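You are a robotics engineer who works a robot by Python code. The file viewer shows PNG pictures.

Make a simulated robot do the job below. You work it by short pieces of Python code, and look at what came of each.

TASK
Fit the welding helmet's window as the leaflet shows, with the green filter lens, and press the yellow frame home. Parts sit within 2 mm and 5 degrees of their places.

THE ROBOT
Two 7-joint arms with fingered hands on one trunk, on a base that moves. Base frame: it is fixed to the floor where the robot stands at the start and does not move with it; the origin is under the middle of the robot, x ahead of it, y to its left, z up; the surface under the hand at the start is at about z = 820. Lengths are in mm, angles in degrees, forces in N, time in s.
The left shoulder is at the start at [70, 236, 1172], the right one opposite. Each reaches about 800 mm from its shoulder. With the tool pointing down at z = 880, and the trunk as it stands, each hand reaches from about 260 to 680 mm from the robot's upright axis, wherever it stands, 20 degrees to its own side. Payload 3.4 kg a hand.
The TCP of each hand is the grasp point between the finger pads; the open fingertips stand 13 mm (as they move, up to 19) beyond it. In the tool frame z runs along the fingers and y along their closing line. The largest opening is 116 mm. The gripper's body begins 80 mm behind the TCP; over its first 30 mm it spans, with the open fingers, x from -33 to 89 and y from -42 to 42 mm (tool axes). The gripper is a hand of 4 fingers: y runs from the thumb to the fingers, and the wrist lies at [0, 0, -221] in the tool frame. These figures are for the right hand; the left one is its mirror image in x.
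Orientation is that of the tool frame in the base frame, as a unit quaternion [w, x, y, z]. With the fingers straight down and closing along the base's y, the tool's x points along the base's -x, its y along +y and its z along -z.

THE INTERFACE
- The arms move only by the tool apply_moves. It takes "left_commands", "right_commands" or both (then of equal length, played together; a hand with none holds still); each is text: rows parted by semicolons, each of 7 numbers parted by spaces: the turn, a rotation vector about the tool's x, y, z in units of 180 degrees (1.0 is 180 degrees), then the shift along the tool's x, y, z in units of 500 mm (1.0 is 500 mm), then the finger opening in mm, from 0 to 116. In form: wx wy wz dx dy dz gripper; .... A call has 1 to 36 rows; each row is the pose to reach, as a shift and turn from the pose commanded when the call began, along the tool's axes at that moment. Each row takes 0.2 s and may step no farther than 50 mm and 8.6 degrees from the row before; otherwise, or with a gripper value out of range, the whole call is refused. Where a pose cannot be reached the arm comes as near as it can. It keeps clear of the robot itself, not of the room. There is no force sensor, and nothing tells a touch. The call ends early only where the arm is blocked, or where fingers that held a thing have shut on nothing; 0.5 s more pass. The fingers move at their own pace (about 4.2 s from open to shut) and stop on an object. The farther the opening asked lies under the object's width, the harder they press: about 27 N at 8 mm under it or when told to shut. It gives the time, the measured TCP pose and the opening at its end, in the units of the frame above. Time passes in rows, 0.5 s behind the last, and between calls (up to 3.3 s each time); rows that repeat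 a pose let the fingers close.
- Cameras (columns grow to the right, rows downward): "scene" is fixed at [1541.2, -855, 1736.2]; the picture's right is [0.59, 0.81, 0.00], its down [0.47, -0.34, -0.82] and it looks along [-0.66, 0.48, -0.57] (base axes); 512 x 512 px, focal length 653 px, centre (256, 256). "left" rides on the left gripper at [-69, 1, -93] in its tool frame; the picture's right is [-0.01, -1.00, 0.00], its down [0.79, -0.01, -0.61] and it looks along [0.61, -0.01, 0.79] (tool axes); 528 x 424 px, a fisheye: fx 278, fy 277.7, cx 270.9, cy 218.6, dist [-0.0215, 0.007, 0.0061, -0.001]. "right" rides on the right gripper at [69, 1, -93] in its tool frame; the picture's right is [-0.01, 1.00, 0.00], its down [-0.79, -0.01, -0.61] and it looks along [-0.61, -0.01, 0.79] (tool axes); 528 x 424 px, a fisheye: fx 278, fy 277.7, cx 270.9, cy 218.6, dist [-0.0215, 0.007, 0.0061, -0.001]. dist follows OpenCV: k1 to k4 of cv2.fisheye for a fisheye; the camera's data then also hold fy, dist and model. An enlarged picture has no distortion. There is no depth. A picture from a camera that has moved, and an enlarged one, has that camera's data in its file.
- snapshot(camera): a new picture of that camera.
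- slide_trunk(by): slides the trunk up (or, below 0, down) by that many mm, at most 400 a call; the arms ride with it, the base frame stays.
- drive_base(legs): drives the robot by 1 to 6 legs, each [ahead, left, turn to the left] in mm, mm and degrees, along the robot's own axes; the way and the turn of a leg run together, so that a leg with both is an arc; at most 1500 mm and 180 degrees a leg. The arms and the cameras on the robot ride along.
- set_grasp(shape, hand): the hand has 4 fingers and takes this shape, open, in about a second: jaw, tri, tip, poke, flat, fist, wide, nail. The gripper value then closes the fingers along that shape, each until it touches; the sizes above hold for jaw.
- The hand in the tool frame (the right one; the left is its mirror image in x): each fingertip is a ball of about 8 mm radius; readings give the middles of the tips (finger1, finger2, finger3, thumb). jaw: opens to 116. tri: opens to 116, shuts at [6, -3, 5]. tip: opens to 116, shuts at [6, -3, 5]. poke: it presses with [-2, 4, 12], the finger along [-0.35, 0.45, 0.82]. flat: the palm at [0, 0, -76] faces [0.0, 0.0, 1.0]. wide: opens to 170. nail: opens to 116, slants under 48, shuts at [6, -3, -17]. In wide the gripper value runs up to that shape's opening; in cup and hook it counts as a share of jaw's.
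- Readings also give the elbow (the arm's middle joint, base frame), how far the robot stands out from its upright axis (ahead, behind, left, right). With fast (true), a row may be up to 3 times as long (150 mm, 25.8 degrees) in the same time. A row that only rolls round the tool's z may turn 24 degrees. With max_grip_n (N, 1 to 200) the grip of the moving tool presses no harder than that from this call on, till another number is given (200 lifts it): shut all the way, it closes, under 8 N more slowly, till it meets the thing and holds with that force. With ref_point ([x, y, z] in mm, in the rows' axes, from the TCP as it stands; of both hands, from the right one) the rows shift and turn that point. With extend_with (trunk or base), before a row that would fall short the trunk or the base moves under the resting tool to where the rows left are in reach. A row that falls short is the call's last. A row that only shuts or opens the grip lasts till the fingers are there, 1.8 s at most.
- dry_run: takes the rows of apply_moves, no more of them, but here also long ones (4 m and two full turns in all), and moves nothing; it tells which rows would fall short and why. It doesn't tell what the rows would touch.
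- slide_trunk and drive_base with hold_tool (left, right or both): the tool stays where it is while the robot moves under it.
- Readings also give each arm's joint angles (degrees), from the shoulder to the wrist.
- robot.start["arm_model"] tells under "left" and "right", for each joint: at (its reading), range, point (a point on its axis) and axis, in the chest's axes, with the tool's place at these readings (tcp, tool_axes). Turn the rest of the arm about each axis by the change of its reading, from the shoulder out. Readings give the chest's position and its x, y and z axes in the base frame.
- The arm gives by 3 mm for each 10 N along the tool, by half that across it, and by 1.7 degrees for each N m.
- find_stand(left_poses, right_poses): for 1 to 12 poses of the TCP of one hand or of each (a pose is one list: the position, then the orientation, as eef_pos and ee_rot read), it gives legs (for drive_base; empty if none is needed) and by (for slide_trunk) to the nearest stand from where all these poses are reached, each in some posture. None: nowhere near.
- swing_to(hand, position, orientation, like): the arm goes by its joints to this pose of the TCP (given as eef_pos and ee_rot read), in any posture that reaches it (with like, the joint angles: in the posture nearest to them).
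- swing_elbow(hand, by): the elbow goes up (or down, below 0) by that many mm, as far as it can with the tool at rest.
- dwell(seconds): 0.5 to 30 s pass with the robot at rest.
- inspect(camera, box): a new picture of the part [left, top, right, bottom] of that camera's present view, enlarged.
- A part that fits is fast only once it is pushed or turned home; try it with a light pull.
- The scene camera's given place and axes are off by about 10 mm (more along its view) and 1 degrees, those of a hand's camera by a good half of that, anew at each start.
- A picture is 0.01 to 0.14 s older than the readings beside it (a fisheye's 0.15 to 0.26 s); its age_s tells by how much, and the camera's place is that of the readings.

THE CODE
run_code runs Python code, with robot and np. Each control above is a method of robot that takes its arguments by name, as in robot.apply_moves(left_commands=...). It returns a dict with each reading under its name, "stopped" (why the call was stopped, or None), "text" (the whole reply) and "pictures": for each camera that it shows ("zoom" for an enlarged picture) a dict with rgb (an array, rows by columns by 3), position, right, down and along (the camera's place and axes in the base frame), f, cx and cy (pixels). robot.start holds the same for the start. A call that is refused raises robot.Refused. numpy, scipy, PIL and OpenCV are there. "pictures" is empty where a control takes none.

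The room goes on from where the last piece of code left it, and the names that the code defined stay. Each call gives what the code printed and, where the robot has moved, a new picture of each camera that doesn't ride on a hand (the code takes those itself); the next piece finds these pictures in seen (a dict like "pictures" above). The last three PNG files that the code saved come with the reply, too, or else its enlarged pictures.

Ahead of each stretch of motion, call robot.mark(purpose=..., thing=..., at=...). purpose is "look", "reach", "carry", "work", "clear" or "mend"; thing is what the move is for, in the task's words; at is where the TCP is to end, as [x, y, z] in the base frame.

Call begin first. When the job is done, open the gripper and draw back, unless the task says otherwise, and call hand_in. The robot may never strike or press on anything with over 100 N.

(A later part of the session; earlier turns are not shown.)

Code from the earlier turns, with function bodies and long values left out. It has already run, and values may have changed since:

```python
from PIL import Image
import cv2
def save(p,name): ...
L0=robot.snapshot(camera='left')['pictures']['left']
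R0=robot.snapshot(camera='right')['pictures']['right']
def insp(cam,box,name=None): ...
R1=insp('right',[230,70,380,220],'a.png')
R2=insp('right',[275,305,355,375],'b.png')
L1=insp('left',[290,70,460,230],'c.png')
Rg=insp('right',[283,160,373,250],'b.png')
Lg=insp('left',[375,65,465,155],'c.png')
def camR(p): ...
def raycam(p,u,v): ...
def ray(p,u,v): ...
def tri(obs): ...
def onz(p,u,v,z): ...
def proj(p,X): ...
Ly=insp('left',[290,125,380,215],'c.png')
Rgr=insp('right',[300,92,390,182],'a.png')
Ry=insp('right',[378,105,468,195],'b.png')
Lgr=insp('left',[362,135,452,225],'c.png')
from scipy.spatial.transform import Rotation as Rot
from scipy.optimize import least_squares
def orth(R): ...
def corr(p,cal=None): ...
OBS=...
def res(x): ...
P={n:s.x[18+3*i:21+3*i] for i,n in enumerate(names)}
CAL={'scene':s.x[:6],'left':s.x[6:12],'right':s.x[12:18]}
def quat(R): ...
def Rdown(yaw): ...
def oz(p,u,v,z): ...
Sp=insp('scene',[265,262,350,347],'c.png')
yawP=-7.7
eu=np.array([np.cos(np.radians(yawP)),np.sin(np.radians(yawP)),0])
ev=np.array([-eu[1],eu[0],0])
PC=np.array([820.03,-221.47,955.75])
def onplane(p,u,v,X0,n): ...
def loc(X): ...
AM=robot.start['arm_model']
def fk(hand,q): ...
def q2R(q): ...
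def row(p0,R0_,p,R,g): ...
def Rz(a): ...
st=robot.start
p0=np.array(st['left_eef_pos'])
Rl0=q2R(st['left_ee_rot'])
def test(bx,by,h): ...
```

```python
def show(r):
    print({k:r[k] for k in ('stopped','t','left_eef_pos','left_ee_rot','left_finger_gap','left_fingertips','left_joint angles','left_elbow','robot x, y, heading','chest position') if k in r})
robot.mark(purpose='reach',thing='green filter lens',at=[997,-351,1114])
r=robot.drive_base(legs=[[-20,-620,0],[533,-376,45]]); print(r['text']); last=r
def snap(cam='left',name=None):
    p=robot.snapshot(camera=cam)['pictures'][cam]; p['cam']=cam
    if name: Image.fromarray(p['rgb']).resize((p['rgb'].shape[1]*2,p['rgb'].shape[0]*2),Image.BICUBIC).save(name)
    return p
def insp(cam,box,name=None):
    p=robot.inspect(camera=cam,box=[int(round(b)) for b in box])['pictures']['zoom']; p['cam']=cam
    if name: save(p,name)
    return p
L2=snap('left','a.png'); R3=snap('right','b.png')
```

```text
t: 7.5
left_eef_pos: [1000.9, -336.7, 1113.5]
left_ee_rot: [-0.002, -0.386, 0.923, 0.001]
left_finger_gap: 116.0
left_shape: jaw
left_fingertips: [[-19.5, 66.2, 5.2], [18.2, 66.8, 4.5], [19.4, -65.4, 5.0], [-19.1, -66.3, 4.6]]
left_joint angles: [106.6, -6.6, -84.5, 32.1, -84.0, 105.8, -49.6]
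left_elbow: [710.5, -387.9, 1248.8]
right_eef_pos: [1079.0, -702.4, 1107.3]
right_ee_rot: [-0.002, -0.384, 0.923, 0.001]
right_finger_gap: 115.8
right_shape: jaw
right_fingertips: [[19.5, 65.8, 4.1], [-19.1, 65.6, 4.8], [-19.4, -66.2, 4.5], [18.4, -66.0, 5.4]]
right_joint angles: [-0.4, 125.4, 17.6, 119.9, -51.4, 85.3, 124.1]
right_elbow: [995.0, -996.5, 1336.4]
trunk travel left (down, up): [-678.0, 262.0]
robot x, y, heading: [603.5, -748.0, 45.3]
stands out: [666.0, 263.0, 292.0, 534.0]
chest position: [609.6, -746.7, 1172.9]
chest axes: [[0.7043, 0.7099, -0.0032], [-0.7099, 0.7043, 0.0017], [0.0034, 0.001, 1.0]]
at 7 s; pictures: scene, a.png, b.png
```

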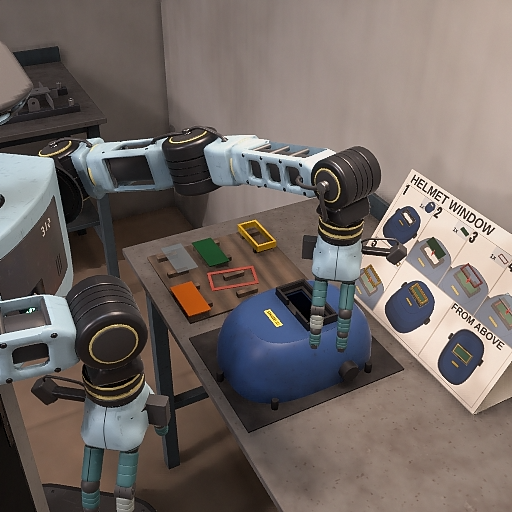

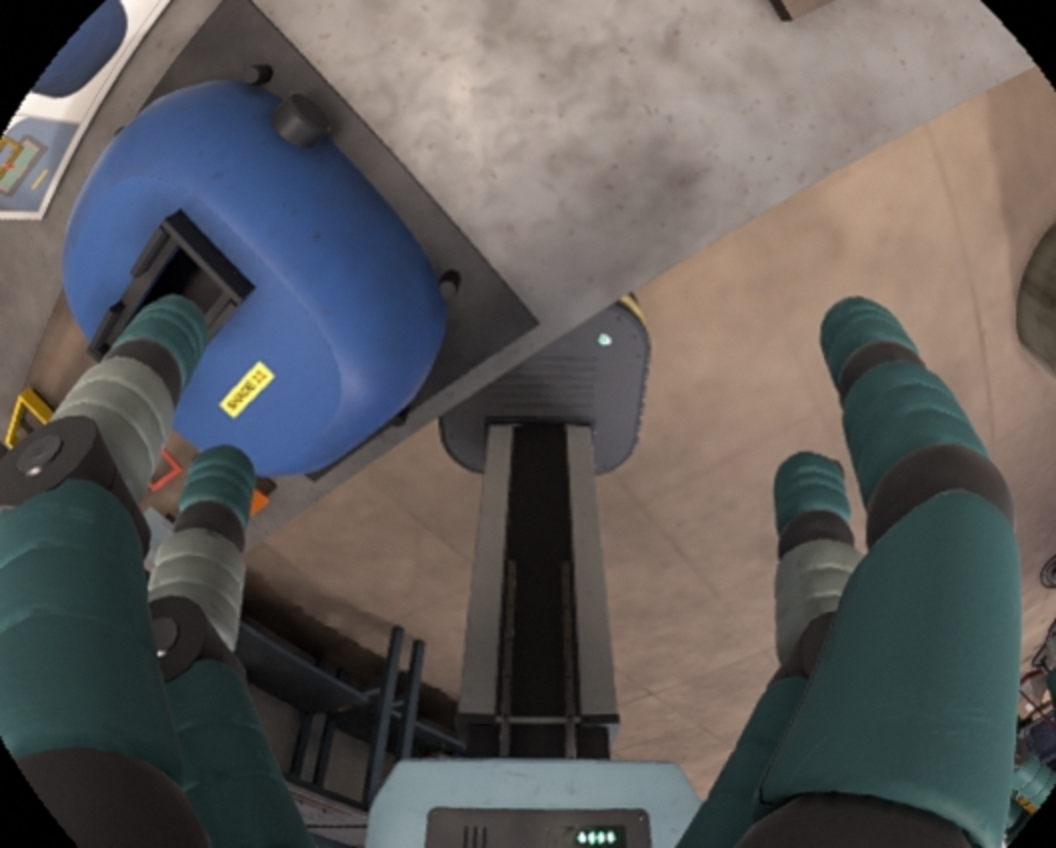

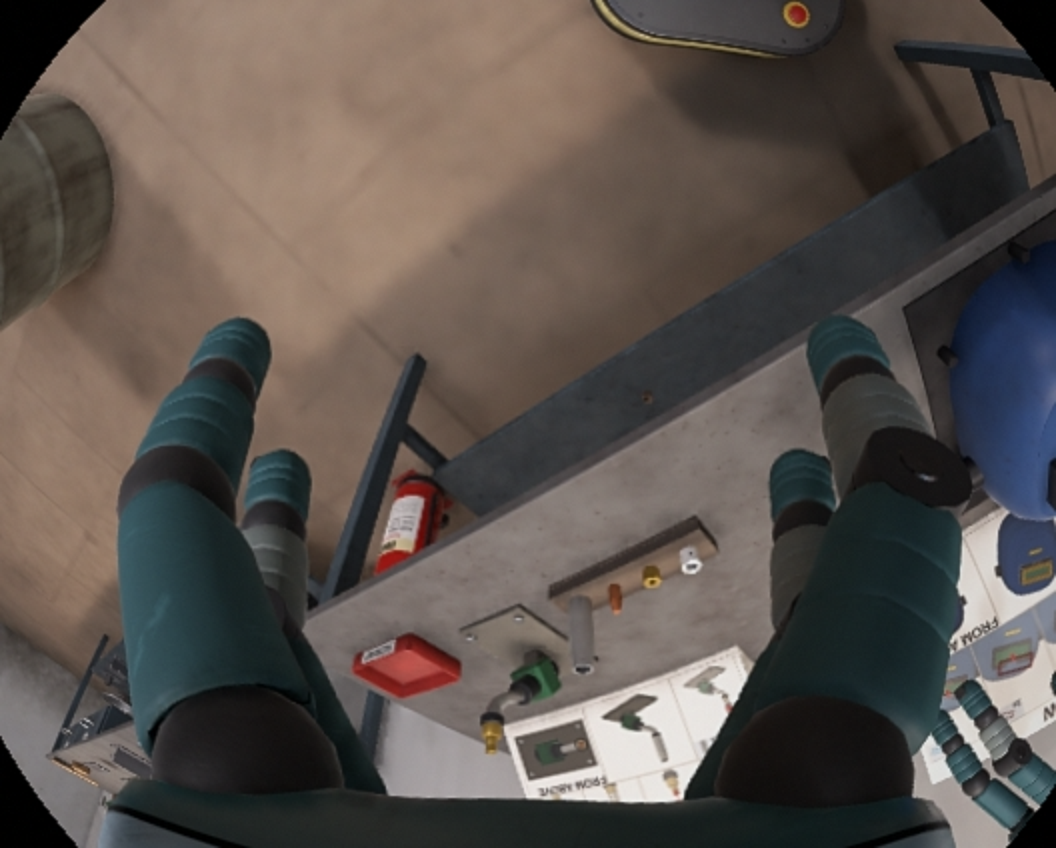

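```python
L2p=insp('left',[35,95,135,195],'a.png')
Sh2=insp('scene',[288,272,373,357],'b.png'); rd2=last
# fingertip enlargements in the jaw shape
Lf=[insp('left',b) for b in ([50,135,120,205],[75,210,145,280],[370,212,440,282],[395,135,465,205])]
robot.mark(purpose='reach',thing='green filter lens',at=[441,-204,850])
r=robot.set_grasp(shape='tip',hand='left'); print(r['text']); last=r
L3=snap('left','c.png')
```

```text
t: 8.3
left_eef_pos: [999.3, -338.7, 1114.2]
left_ee_rot: [-0.001, -0.386, 0.923, 0.0]
left_finger_gap: 116.0
left_shape: tip
left_fingertips: [[-19.5, 66.2, 5.2], [18.2, 66.8, 4.5], [19.4, -65.4, 5.0], [-19.1, -66.3, 4.6]]
left_joint angles: [106.6, -6.5, -84.5, 32.2, -84.0, 105.8, -49.6]
left_elbow: [706.6, -390.6, 1246.5]
right_eef_pos: [1077.8, -701.8, 1107.1]
right_ee_rot: [-0.001, -0.384, 0.923, 0.001]
right_finger_gap: 115.8
right_shape: jaw
right_fingertips: [[19.5, 65.8, 4.1], [-19.1, 65.6, 4.8], [-19.4, -66.2, 4.5], [18.4, -66.0, 5.4]]
right_joint angles: [-0.3, 125.4, 17.6, 120.0, -51.3, 85.3, 124.1]
right_elbow: [998.8, -996.4, 1338.6]
trunk travel left (down, up): [-678.0, 262.0]
robot x, y, heading: [603.4, -748.0, 45.3]
stands out: [666.0, 263.0, 293.0, 533.0]
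chest position: [608.2, -745.9, 1171.9]
chest axes: [[0.7043, 0.7099, -0.0026], [-0.7099, 0.7043, 0.0013], [0.0027, 0.0009, 1.0]]
at 8 s; pictures: scene, a.png, b.png, c.png
```

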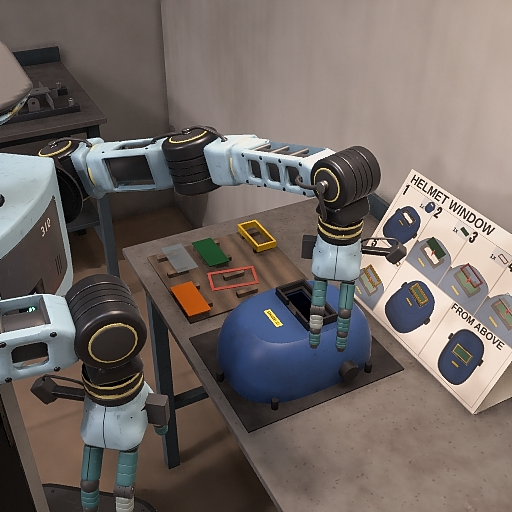

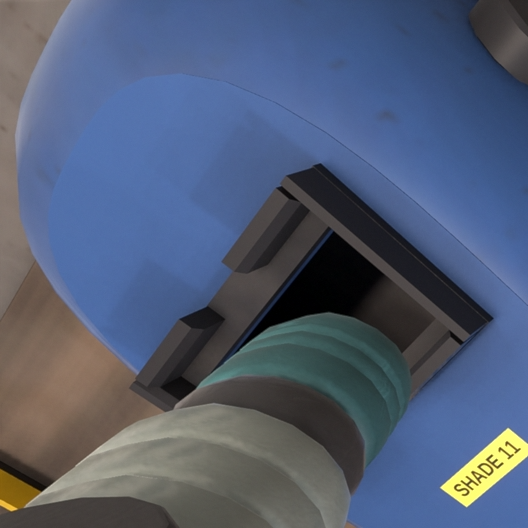

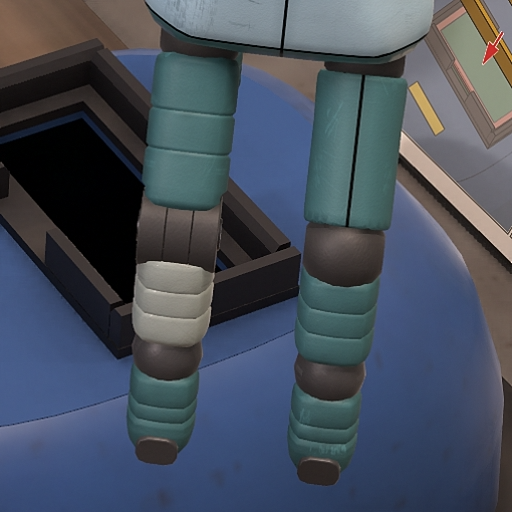

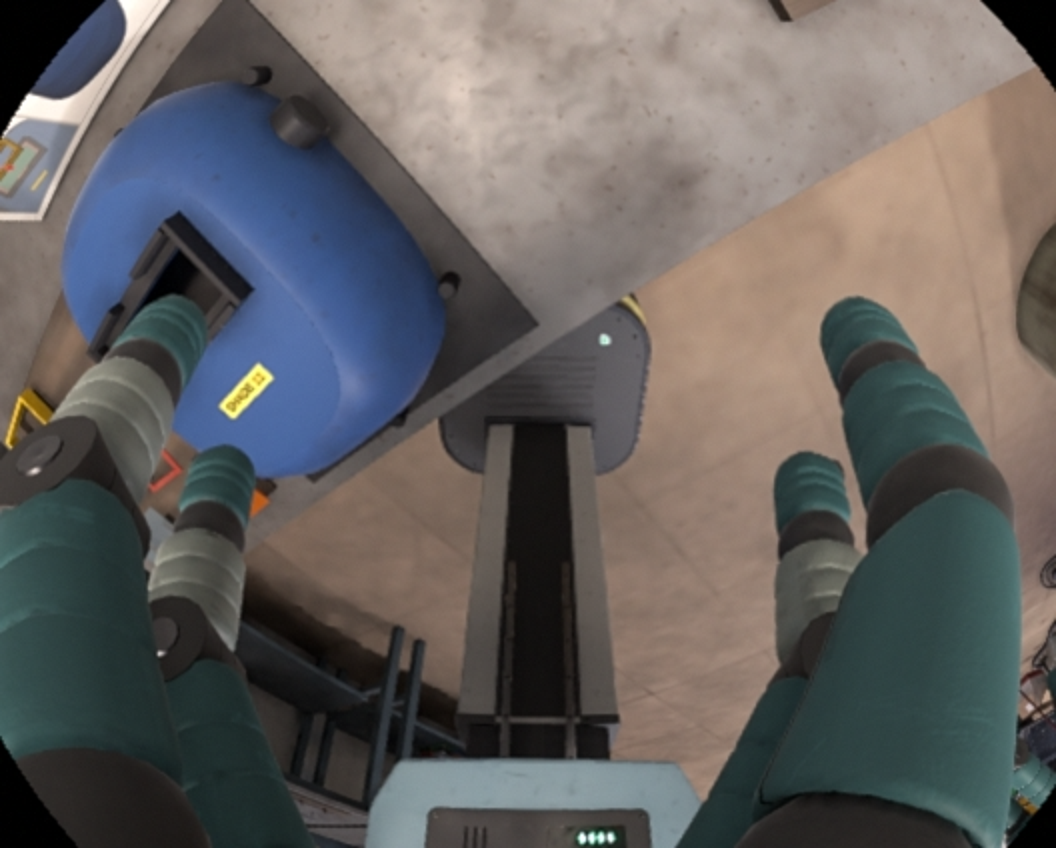

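```python
from scipy.spatial.transform import Slerp
from scipy.interpolate import PchipInterpolator
def cur(r=None):
    r=r or last
    return np.array(r['left_eef_pos'],float),q2R(r['left_ee_rot'])
GRIP=116.
def bez(pts,t):
    pts=[np.array(p,float) for p in pts]
    while len(pts)>1: pts=[a*(1-t)+b*t for a,b in zip(pts[:-1],pts[1:])]
    return pts[0]
def plan(p,R,g=None,via=(),step=40,astep=7.5,nmin=2,rspan=(0,1),gspan=(0,1),start=None):
    p0,R0_=start or cur(); g=GRIP if g is None else g
    pts=[p0]+list(via)+[p]; ts=np.linspace(0,1,400); C=np.array([bez(pts,t) for t in ts])
    s=np.r_[0,np.cumsum(np.linalg.norm(np.diff(C,axis=0),axis=1))]+np.arange(400)*1e-9
    rv=Rot.from_matrix(R0_.T@R).as_rotvec()
    for n in range(nmin,37):
        w=np.minimum(np.minimum(np.arange(1,n+1),np.arange(n,0,-1)),3.); f=np.cumsum(w)/w.sum()
        out=[]
        for x in f:
            pp=np.array([np.interp(x*s[-1],s,C[:,k]) for k in range(3)])
            a=np.clip((x-rspan[0])/(rspan[1]-rspan[0]),0,1); b=np.clip((x-gspan[0])/(gspan[1]-gspan[0]),0,1)
            out.append((pp,R0_@Rot.from_rotvec(rv*a).as_matrix(),GRIP+(g-GRIP)*(1.0 if b>0 else 0.0)))
        prev=[(p0,R0_,0)]+out[:-1]
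        if all(np.linalg.norm(a[0]-b[0])<=step and np.degrees(Rot.from_matrix(a[1].T@b[1]).magnitude())<=astep for a,b in zip(prev,out)):
            return ';'.join(row(p0,R0_,*o) for o in out),out
    raise ValueError('too long')
def rep(r=None):
    r=r or last; p,R=cur(r)
    yaw=np.degrees(np.arctan2(-R[1,0],-R[0,0]))
    print('t',r['t'],'stopped',r['stopped'],'pos',p,'yaw %.2f'%yaw,'z-axis deg',np.degrees(R[:2,2]),'gap',r['left_finger_gap'],'\n tips',r['left_fingertips'],'q',r['left_joint angles'],'elbow',r['left_elbow'],'chest',r['chest position'])
def go(p,R,g=None,kw={},**k):
    global last,GRIP
    rows,out=plan(np.array(p,float),R,g,**k)
    r=robot.apply_moves(left_commands=rows,**kw); last=r
    if g is not None: GRIP=g
    print(len(out),'rows'); rep()
    if r['stopped']: print(r['text'])
    return r
robot.mark(purpose='reach',thing='green filter lens',at=[441,-204,850])
r=go([785,-217,1015],Rdown(172.3),60,via=[[900,-240,1070]])
print(r['text'], r['pictures'].keys())
L4=snap('left','a.png'); rd4=last
```

```text
19 rows
t 13.1 stopped None pos [ 785.  -216.  1015.5] yaw 172.09 z-axis deg [-0.12 -0.11] gap 59.7 
 tips [[-19.4, 38.4, 4.8], [18.7, 38.1, 4.7], [18.8, -38.0, 4.5], [-19.1, -37.3, 4.1]] q [97.2, 51.1, -88.1, 93.4, -84.9, 97.2, 79.6] elbow [484.1, -257.8, 1194.8] chest [607.9, -745.9, 1171.8]
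t: 13.1
left_eef_pos: [785.0, -216.0, 1015.5]
left_ee_rot: [0.001, 0.998, -0.069, -0.001]
left_finger_gap: 59.7
left_shape: tip
left_fingertips: [[-19.4, 38.4, 4.8], [18.7, 38.1, 4.7], [18.8, -38.0, 4.5], [-19.1, -37.3, 4.1]]
left_joint angles: [97.2, 51.1, -88.1, 93.4, -84.9, 97.2, 79.6]
left_elbow: [484.1, -257.8, 1194.8]
right_eef_pos: [1076.9, -701.5, 1107.8]
right_ee_rot: [-0.001, -0.384, 0.923, 0.001]
right_finger_gap: 115.8
right_shape: jaw
right_fingertips: [[19.5, 65.8, 4.1], [-19.1, 65.6, 4.8], [-19.4, -66.2, 4.5], [18.4, -66.0, 5.4]]
right_joint angles: [-0.4, 125.4, 17.5, 119.9, -51.4, 85.3, 124.0]
right_elbow: [998.8, -996.4, 1338.6]
left joints allow a turn about the tool's z of: [250.0, -90.0]
trunk travel left (down, up): [-678.0, 262.0]
robot x, y, heading: [603.5, -748.0, 45.3]
stands out: [575.0, 263.0, 496.0, 532.0]
chest position: [607.9, -745.9, 1171.8]
chest axes: [[0.7043, 0.7099, -0.0023], [-0.7099, 0.7043, 0.0002], [0.0018, 0.0015, 1.0]] dict_keys([])
at 13 s; pictures: scene, a.png
```

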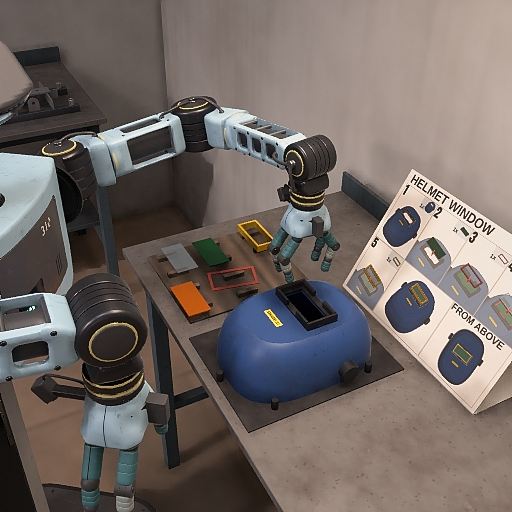

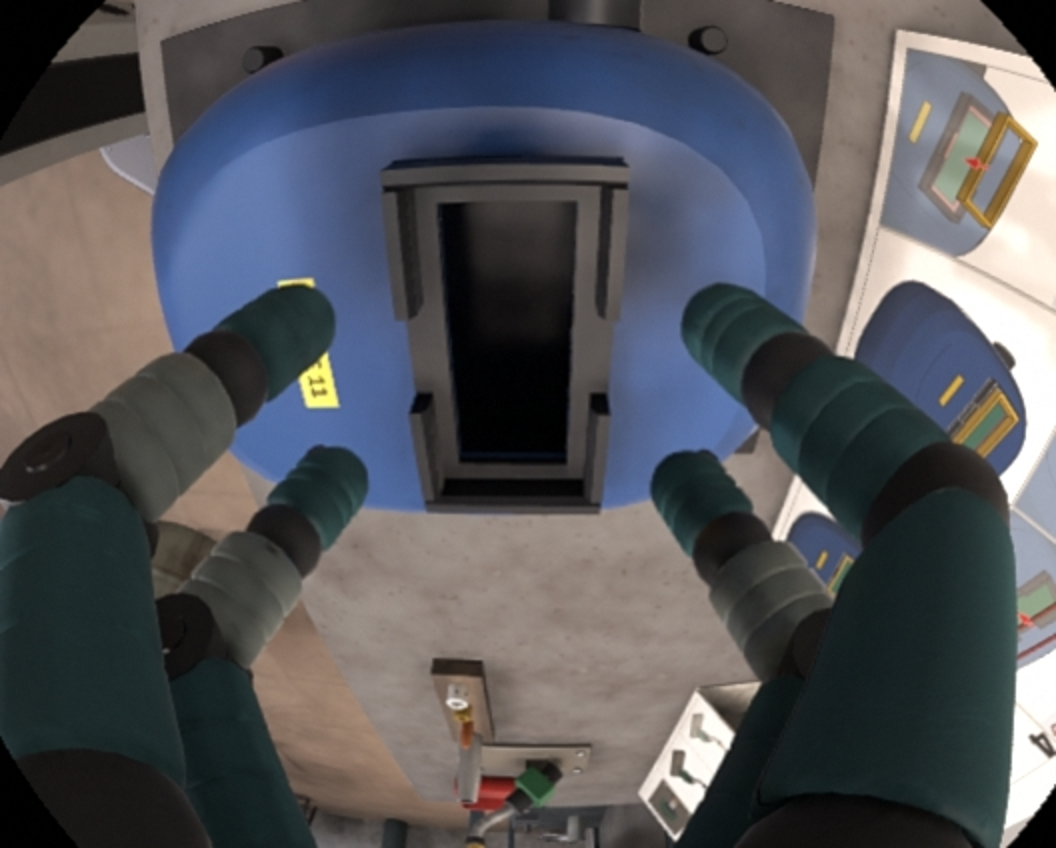

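```python
L4p=insp('left',[155,68,355,268],'a.png')
L4f=[insp('left',b) for b in ([105,125,185,205],[125,205,205,285],[305,205,385,285],[322,125,402,205])]
def mosaic(ims,name,nc=2):
    h,w=ims[0].shape[:2];nr=(len(ims)+nc-1)//nc
    M=np.zeros((nr*h,nc*w,3),np.uint8)
    for i,m in enumerate(ims): M[i//nc*h:i//nc*h+m.shape[0],i%nc*w:i%nc*w+m.shape[1]]=m[:h,:w]
    Image.fromarray(M).save(name)
mosaic([p['rgb'] for p in L4f],'b.png')
Sh4=insp('scene',[258,205,343,290])
Rl=insp('right',[445,275,528,400])
mosaic([Rl['rgb'][::-1,::-1],Sh4['rgb']],'c.png')
print({k:v for k,v in L4p.items() if k!='rgb'})
```

```text
{'position': array([ 716. , -205.5, 1108.2]), 'right': array([ 0.13,  0.99, -0.  ]), 'down': array([ 0.79, -0.1 ,  0.61]), 'along': array([ 0.6 , -0.08, -0.8 ]), 'f': 617.9, 'cx': 310.5, 'cy': 406.4, 'age_s': 0.227, 'cam': 'left'}
at 13 s; pictures: a.png, b.png, c.png
```

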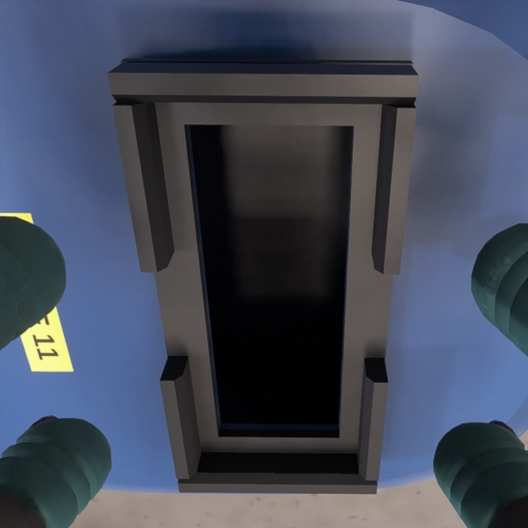

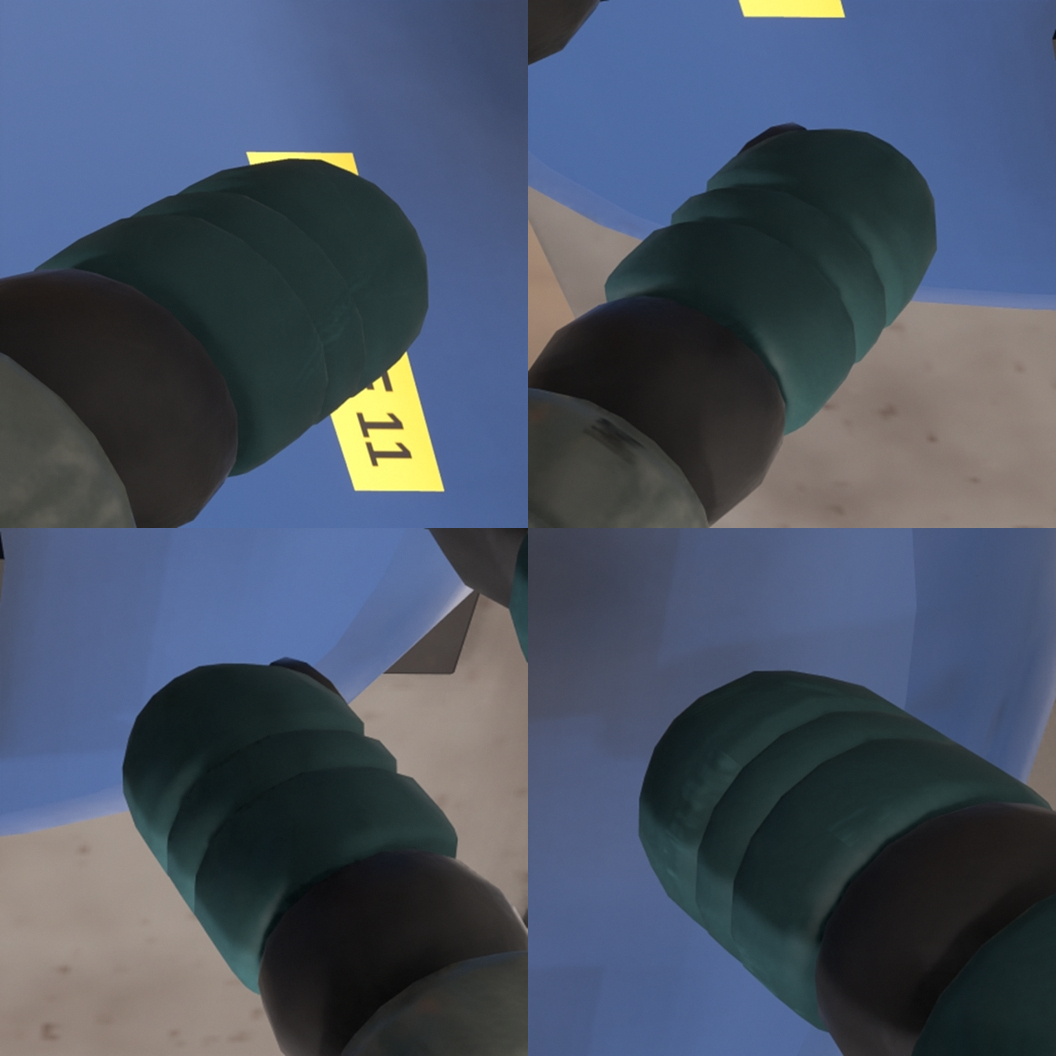

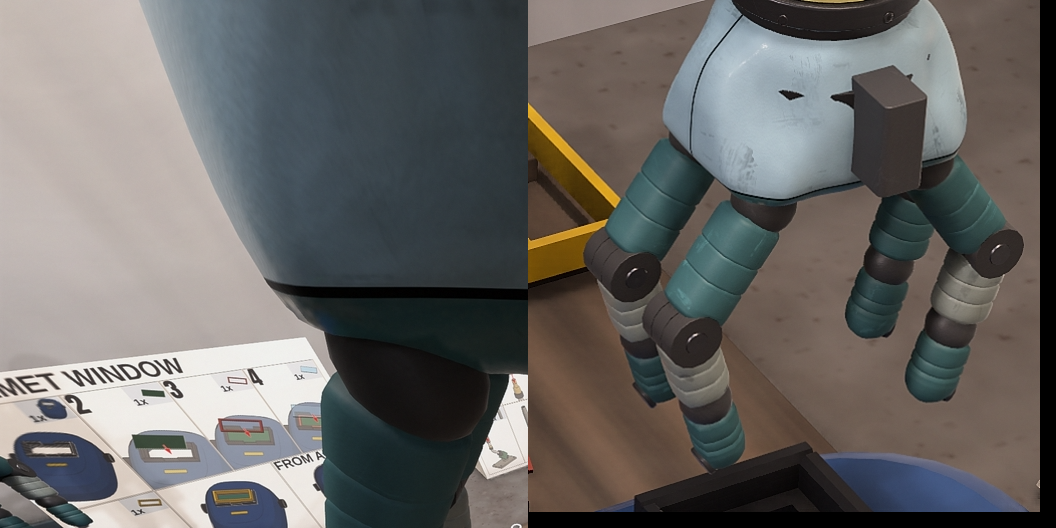

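```python
def gam(a,g=0.6): return (255*(a/255.)**g).astype(np.uint8)
mosaic([p['rgb'] for p in Lf],'a.png')
L4a=insp('left',[185,55,325,195]);L4b=insp('left',[195,160,315,280])
mosaic([cv2.resize(gam(L4a['rgb']),None,fx=2,fy=2,interpolation=cv2.INTER_CUBIC)],'b.png',1)
mosaic([cv2.resize(gam(L4b['rgb']),None,fx=2,fy=2,interpolation=cv2.INTER_CUBIC)],'c.png',1)
```

```text
at 13 s; pictures: a.png, b.png, c.png
```

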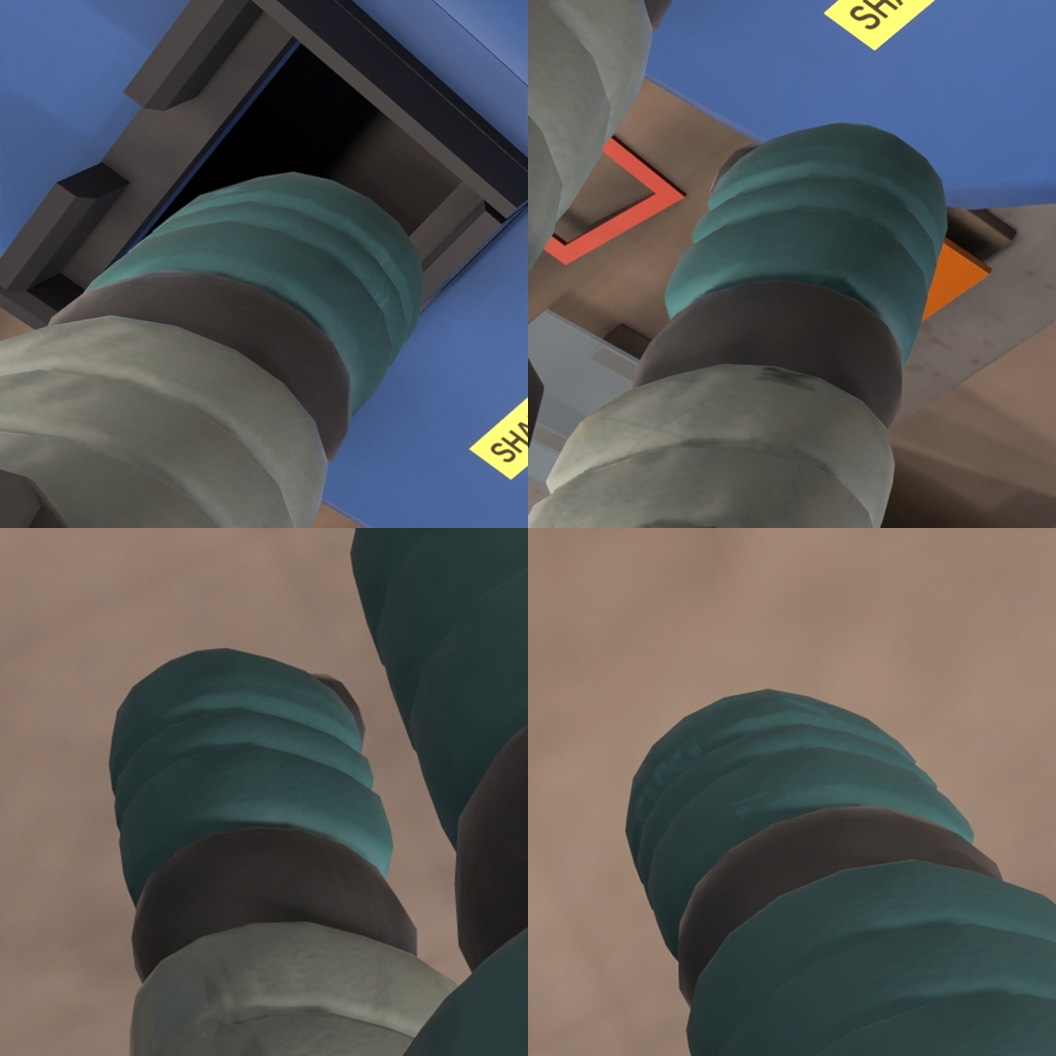

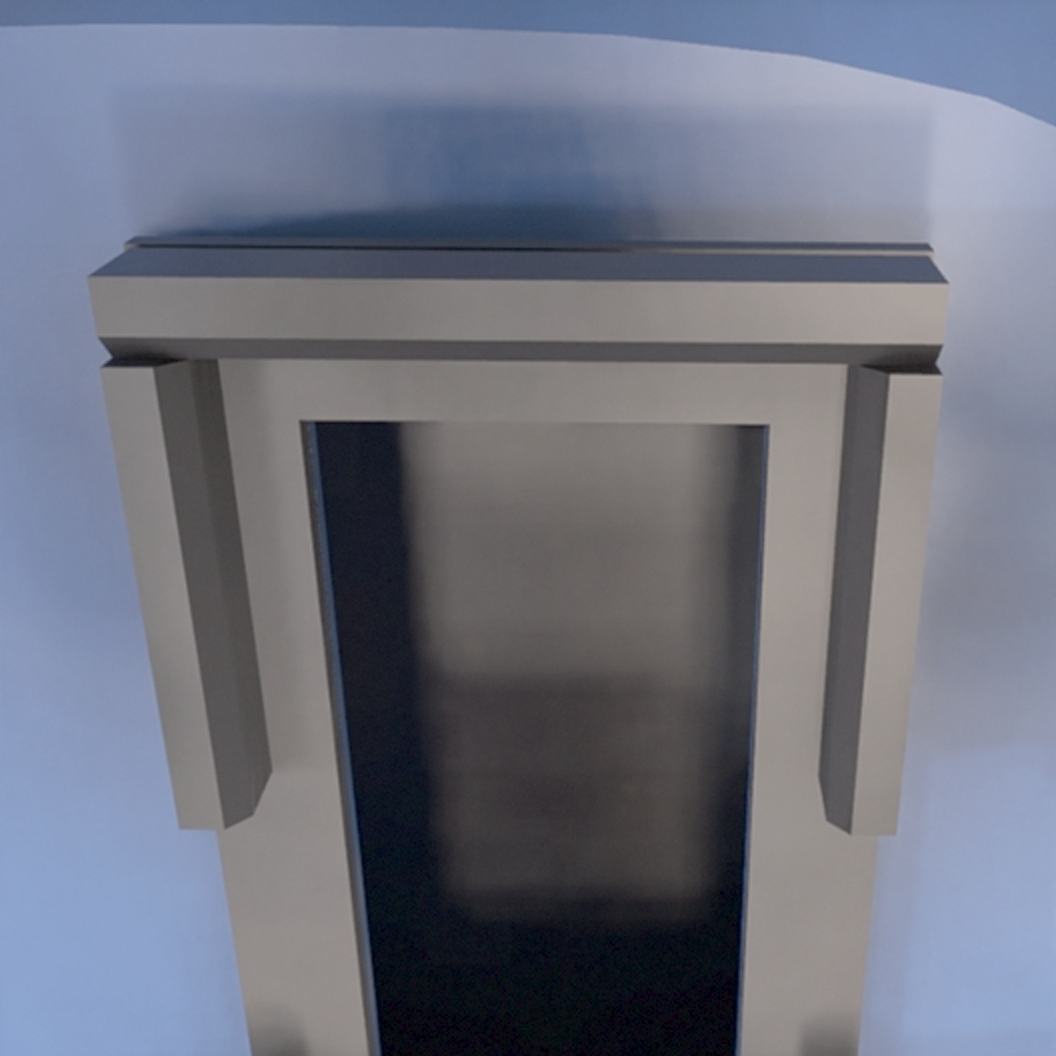

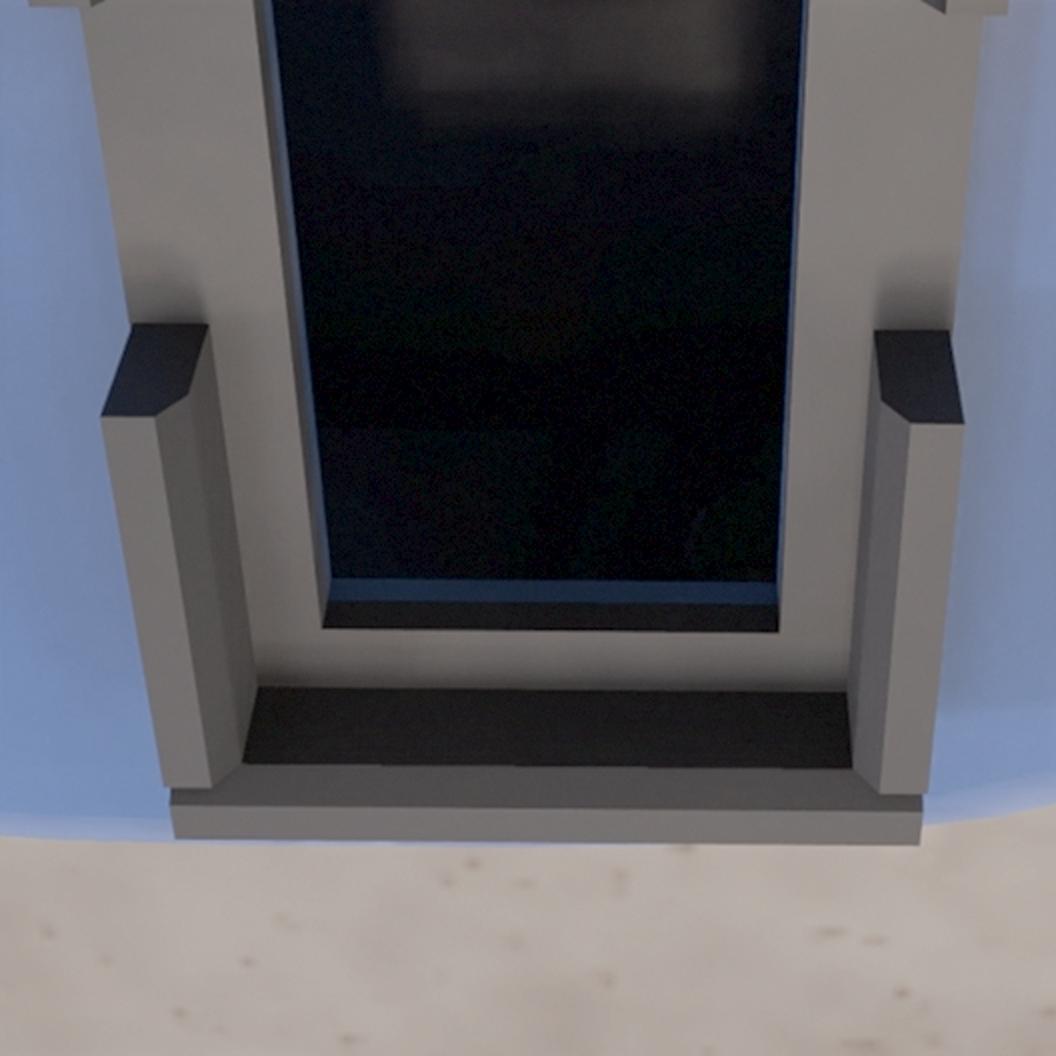

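```python
for p in (L0,L1,Lg,Lgr,Ly): p['view']='l0'
for p in (R0,R1,R2,Rg,Rgr,Ry): p['view']='r0'
for p in [L4,L4p,L4a,L4b]+L4f: p['view']='l4'
for p in [L2,L2p]+Lf: p['view']='l2'
# pocket observations: (pic,u,v,expr)
PO=[]
for e,(u,v) in {'-A,-B,0':(88,276),'-A,B,0':(950,283),'-A+w,-B,0':(101,366),'-A+w,B,0':(943,375),'-N,-B,0':(179,828),'-N,B,0':(897,835),'-N,-B+w,-H':(272,771),'-N,B-w,-H':(818,777),'-wa,-wb,-H':(301,421),'-wa,wb,-H':(769,425)}.items(): PO.append((L4a,u/2,v/2,e))
for e,(u,v) in {'N,-B,0':(102,415),'N,B,0':(964,423),'N,-B,-H':(133,323),'N,-B+w,-H':(208,324),'N,B-w,-H':(874,330),'N,B,-H':(949,331),'wa,-wb,-H':(322,628),'wa,wb,-H':(779,632),'A-w,-B+w,-H':(258,686),'A-w,B-w,-H':(847,692),'A,-B,0':(175,838),'A,B,0':(920,845)}.items(): PO.append((L4b,u/2,v/2,e))
for e,(u,v) in {'-A,-B,0':(73,219),'-A,B,0':(587,55),'A,B,0':(1199,703),'A,-B,0':(662,891),'-N,-B,0':(275,451),'-N,B,0':(801,279),'N,B,0':(968,455),'N,-B,0':(436,635),'-N,B-w,-H':(748,387),'-N,B,-H':(794,372),'-N,-B,-H':(272,544),'-wa,wb,-H':(546,244),'-A+w,B-w,-H':(565,192)}.items(): PO.append((Sp,40+u/3,80+v/3,e))
for e,(u,v) in {'-A,-B,0':(174,179),'-A,B,0':(381,194),'A,B,0':(283,371),'A,-B,0':(104,360)}.items(): PO.append((R2,u,v,e))
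for e,(u,v) in {'A,B,0':(287,175),'A,-B,0':(472,336),'-A,B,0':(129,390),'N,B,0':(222,262),'wa,wb,-H':(329,227)}.items(): PO.append((L2p,u,v,e))
PO=[(p,u,v,compile(e,'e','eval')) for p,u,v,e in PO]
# fingertip outlines in camera frame
def camintool(p,rd):
    t,R=cur(rd); return R.T@(p['position']-t),R.T@orth(camR(p))
CT,CR=camintool(L4,rd4); print(CT,CR,camintool(L0,robot.start)[0])
TIPS=[]
def addtips(pics,arcs,half):
    cs=[(-19,half,4.7),(19,half,4.7),(19,-half,4.7),(-19,-half,4.7)]
    for i in range(4):
        for u,v in arcs[i]: TIPS.append((raycam(pics[i],u-528*(i%2),v-528*(i//2)),np.array(cs[i])))
addtips(L4f,[[(320,160),(357,174),(385,193),(412,228),(427,265),(428,305)],[(846,129),(886,143),(915,168),(934,204),(936,248)],[(198,667),(160,690),(133,722),(123,765),(128,800)],[(750,672),(706,692),(672,720),(648,757),(639,800),(641,838)]],37.95)
addtips(Lf,[[(294,172),(337,182),(375,200),(404,230),(422,268)],[(842,123),(882,131),(918,151),(942,182),(947,220)],[(224,648),(185,653),(149,673),(120,705),(110,745)],[(768,689),(724,697),(686,717),(654,747),(633,786)]],66.1)
PTS={k:v for k,v in OBS.items() if k[0]!='p'}
RECT={'gr':0,'y':0,'c':0}
SG=[(-1,-1),(-1,1),(1,1),(1,-1)]
def solve_all(verbose=True):
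    global CAL,VIEW,POCK,PART,P
    views=sorted({p['view'] for p,*_ in PO if 'view' in p}|{p['view'] for o in PTS.values() for p,*_ in o if 'view' in p})
    free=[n for n in PTS if n[:-1] not in RECT]
    x0={'scene':CAL['scene'],'left':CAL['left'],'right':CAL['right'],'odo':np.zeros(3),'rad':np.array([8.]),'pock':np.array([820,-221,955.7,-7.7,61,32.5,6,12.5,16.5,48,19.5])}
    for v in views: x0['v'+v]=np.zeros(6)
    for n in free: x0['P'+n]=tri([(corr(p),u,v) for p,u,v in PTS[n]])[0]
    for g in RECT: x0['R'+g]=np.r_[np.mean([tri([(corr(p),u,v) for p,u,v in PTS[g+str(i)]])[0] for i in range(4)],0),-7.6,54,25.5]
    keys=list(x0);idx=np.cumsum([0]+[len(x0[k]) for k in keys])
    def un(x): return {k:x[idx[i]:idx[i+1]] for i,k in enumerate(keys)}
    def f(x,parts=False):
        d=un(x);cache={}
        def cp(p):
            if id(p) not in cache:
                q=corr(p,d)
                if 'view' in p:
                    e=d['v'+p['view']];Rv=Rot.from_rotvec(np.radians(e[3:])).as_matrix();pos=q['position']+e[:3];Rc=Rv@camR(q)
                    if p['view'] in('l0','r0'):
                        Ro=Rz(d['odo'][2]);c=np.array([500,-200,0]);pos=Ro@(pos-c)+c+[d['odo'][0],d['odo'][1],0];Rc=Ro@Rc
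                    q['position']=pos;q['right'],q['down'],q['along']=Rc.T
                cache[id(p)]=q
            return cache[id(p)]
        r0=[d['scene']/[8,8,14,.8,.8,.8],d['left']/[5,5,5,.6,.6,.6],d['right']/[5,5,5,.6,.6,.6],d['odo']/[4,4,.3],(d['rad']-8)/0.3]
        for v in views: r0.append(d['v'+v]/np.array([.4,.4,.4,.08,.08,.08])/(4 if v=='l2' else 1))
        c=d['left'];o=CT+CR@c[:3];Rc=CR@Rot.from_rotvec(np.radians(c[3:])).as_matrix()
        r1=np.array([(np.linalg.norm(np.cross(Rc@dd,cc-o))-d['rad'][0])/0.4 for dd,cc in TIPS])
        k=d['pock'];env=dict(zip('A B w H N wa wb'.split(),k[4:]));Rp=Rz(k[3])
        r2=np.concatenate([(proj(cp(p),k[:3]+Rp@np.array(eval(e,{},env)))-[u,v])/0.7 for p,u,v,e in PO])
        r3=[]
        for n,ob in PTS.items():
            if n in free: X=d['P'+n]
            else:
                k=d['R'+n[:-1]];sg=SG[int(n[-1])];X=k[:3]+Rz(k[3])@[sg[0]*k[4],sg[1]*k[5],0]
            for p,u,v in ob: r3.append((proj(cp(p),X)-[u,v])/0.8)
        out=[np.concatenate(r0),r1,r2,np.concatenate(r3)]
        return out if parts else np.concatenate(out)
    s=least_squares(f,np.concatenate([x0[k] for k in keys]))
    d=un(s.x);sd=un(np.sqrt(np.diag(np.linalg.inv(s.jac.T@s.jac))))
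    if verbose:
        print('rms',[round(float(np.sqrt(np.mean(a**2))),2) for a in f(s.x,True)])
        for k in keys: print(k,d[k],'+-',sd[k][:6])
    CAL={k:d[k] for k in('scene','left','right')}
    return d
D=solve_all()
```

```text
[-69.96  -0.71 -92.57] [[-0.01  0.79  0.61]
 [-1.   -0.01 -0.  ]
 [ 0.   -0.61  0.79]] [-68.91  -1.   -92.84]
rms [0.65, 0.64, 0.75, 0.77]
scene [-3.89 -0.82  3.03 -0.35 -0.43 -1.03] +- [2.91 1.78 4.74 0.07 0.13 0.11]
left [ 5.25  0.77 17.54 -0.1   0.14 -0.12] +- [0.24 0.28 0.38 0.1  0.11 0.08]
right [ 1.89 -2.61 -2.07 -0.25 -0.23 -0.25] +- [1.73 1.47 1.34 0.11 0.16 0.15]
odo [ 0.21 -0.32 -0.04] +- [1.12 1.26 0.13]
rad [7.84] +- [0.16]
pock [ 809.81 -222.77  951.77   -7.56   60.86   32.22    6.05   12.64   16.53   47.9    19.89] +- [0.5  0.45 0.84 0.12 0.24 0.13]
vl0 [ 0.02 -0.02 -0.01  0.02 -0.05  0.  ] +- [0.4  0.4  0.37 0.07 0.07 0.08]
vl2 [-0.67 -0.66  1.65 -0.01 -0.03 -0.07] +- [1.29 1.1  1.1  0.22 0.17 0.12]
vl4 [ 0.05  0.05 -0.1  -0.03 -0.02  0.02] +- [0.39 0.39 0.37 0.07 0.07 0.07]
vr0 [-0.02  0.01  0.   -0.01 -0.    0.  ] +- [0.4  0.4  0.4  0.08 0.08 0.08]
Pg0 [ 504.11 -258.52  841.36] +- [1.12 0.86 1.29]
Pg1 [ 539.23 -156.3   841.32] +- [1.01 0.79 1.27]
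Pg2 [ 585.57 -172.36  828.11] +- [0.87 0.71 1.31]
Pg3 [ 550.24 -274.48  828.18] +- [0.98 0.81 1.32]
Pb0 [ 350.54 -333.42  824.25] +- [1.69 1.29 1.58]
Pb1 [389.44 -36.4  824.32] +- [1.57 1.23 1.41]
Rgr [ 434.06 -207.13  840.65   -7.41   53.83   25.32] +- [1.35 0.96 1.29 0.16 0.23 0.13]
Ry [446.07 -81.1  854.3   -7.25  54.06  25.44] +- [1.34 1.03 1.25 0.16 0.23 0.12]
Rc [ 412.22 -279.61  839.36   -7.42   53.95   25.19] +- [1.44 1.05 1.32 0.18 0.25 0.15]
at 13 s; pictures: none, as the robot has not moved
```

```python
for i in range(3):
    r=robot.snapshot(camera='left'); p=r['pictures']['left']; print(list(r.keys()),r['text']); print(p['position'],camintool(p,last)[0])
print(camintool(L2,rd2)[0],L2['position'],L2p['position'],L3['position'],L4['position'],L4p['position'],L4a['position'])
np.set_printoptions(precision=4)
print(camintool(L2,rd2)[1],camintool(L0,robot.start)[1],CR)
np.set_printoptions(precision=2)
print(robot.dry_run(left_commands='0 0 0 0 0 0 60'))
```

```text
['stopped', 'text', 'taken', 'pictures'] taken
[ 716.  -205.5 1108.2] [-69.96  -0.71 -92.57]
['stopped', 'text', 'taken', 'pictures'] taken
[ 716.  -205.5 1108.2] [-69.96  -0.71 -92.57]
['stopped', 'text', 'taken', 'pictures'] taken
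[ 716.  -205.5 1108.2] [-69.96  -0.71 -92.57]
[-68.11  -0.37 -91.2 ] [1049.4 -288.5 1204.5] [1049.4 -288.5 1204.5] [1048.1 -289.  1206.1] [ 716.  -205.5 1108.2] [ 716.  -205.5 1108.2] [ 716.  -205.5 1108.2]
[[-0.0065  0.7952  0.6063]
 [-1.     -0.0054 -0.0036]
 [ 0.0005 -0.6063  0.7952]] [[-0.0093  0.7949  0.6067]
 [-1.     -0.0083 -0.0043]
 [ 0.0016 -0.6067  0.7949]] [[-0.0107  0.7939  0.6079]
 [-0.9999 -0.0098 -0.0048]
 [ 0.0022 -0.6079  0.794 ]]
{'stopped': None, 'text': 'every row is in reach\nleft fingertips at the last pose, as now bent (base frame): [[760.0, -251.0, 1009.0], [797.0, -256.0, 1009.0], [808.0, -180.0, 1010.0], [770.0, -175.0, 1011.0]]', 'every row is in reach': '', 'left fingertips at the last pose, as now bent (base frame)': [[760.0, -251.0, 1009.0], [797.0, -256.0, 1009.0], [808.0, -180.0, 1010.0], [770.0, -175.0, 1011.0]], 'pictures': {}}
at 13 s; pictures: scene
```

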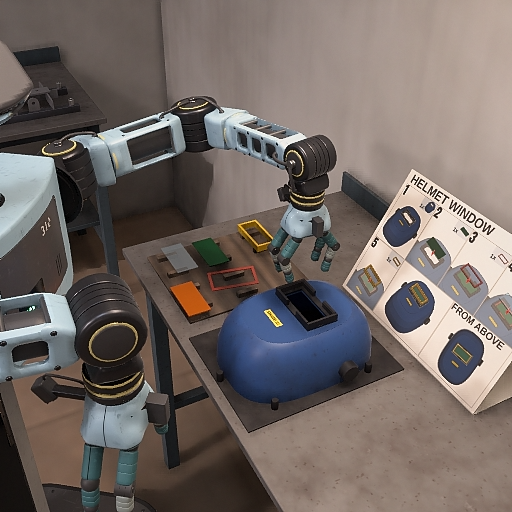

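```python
def Rh(yaw,pitch): return Rdown(yaw)@Rot.from_euler('y',-pitch,degrees=True).as_matrix()
PIN=np.array([19,0,4.7])
def tcp(pin,R,PINv=None): return np.array(pin,float)-R@(PIN if PINv is None else PINv)
Rg_=Rh(172.6,25)
robot.mark(purpose='reach',thing='green filter lens',at=[float(x) for x in tcp([434,-207,842],Rg_)])
r=go(tcp([434,-207.1,875],Rg_),Rg_,57,via=[[600,-212,1015],[455,-209,985]])
rd5=last
L5=snap('left','a.png')
def boxof(p,Xs,m=8,minw=88):
    uv=np.array([proj(corr(p),X) for X in Xs]);c=(uv.min(0)+uv.max(0))/2;w=max((uv.max(0)-uv.min(0)).max()+2*m,minw)/2
    H,W=p['rgb'].shape[:2]
    return [max(0,c[0]-w),max(0,c[1]-w),min(W,c[0]+w),min(H,c[1]+w)]
def rect(k): return np.array([k[:3]+Rz(k[3])@[s[0]*k[4],s[1]*k[5],0] for s in SG])
L5g=insp('left',boxof(L5,rect(D['Rgr']),20))
def big(p,name,g=0.8,s=2): Image.fromarray(cv2.resize(gam(p['rgb'],g),None,fx=s,fy=s,interpolation=cv2.INTER_CUBIC)).save(name)
big(L5g,'b.png')
print([2*proj(corr(L5g),X) for X in rect(D['Rgr'])],camintool(L5,rd5)[0])
```

```text
13 rows
t 16.9 stopped None pos [ 419.2 -204.7  887.3] yaw 172.86 z-axis deg [-23.8    3.06] gap 56.4 
 tips [[-18.9, 35.8, 4.8], [19.0, 36.2, 5.4], [19.3, -37.0, 4.8], [-19.1, -37.2, 4.6]] q [87.1, 105.7, -103.7, 123.3, -112.4, 96.5, 57.1] elbow [261.4, -375.1, 1167.3] chest [605.6, -746.3, 1170.9]
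[array([328.81, 126.25]), array([743.93, 132.91]), array([708.91, 925.27]), array([355.08, 922.17])] [-68.89   1.28 -92.01]
at 17 s; pictures: scene, a.png, b.png
```

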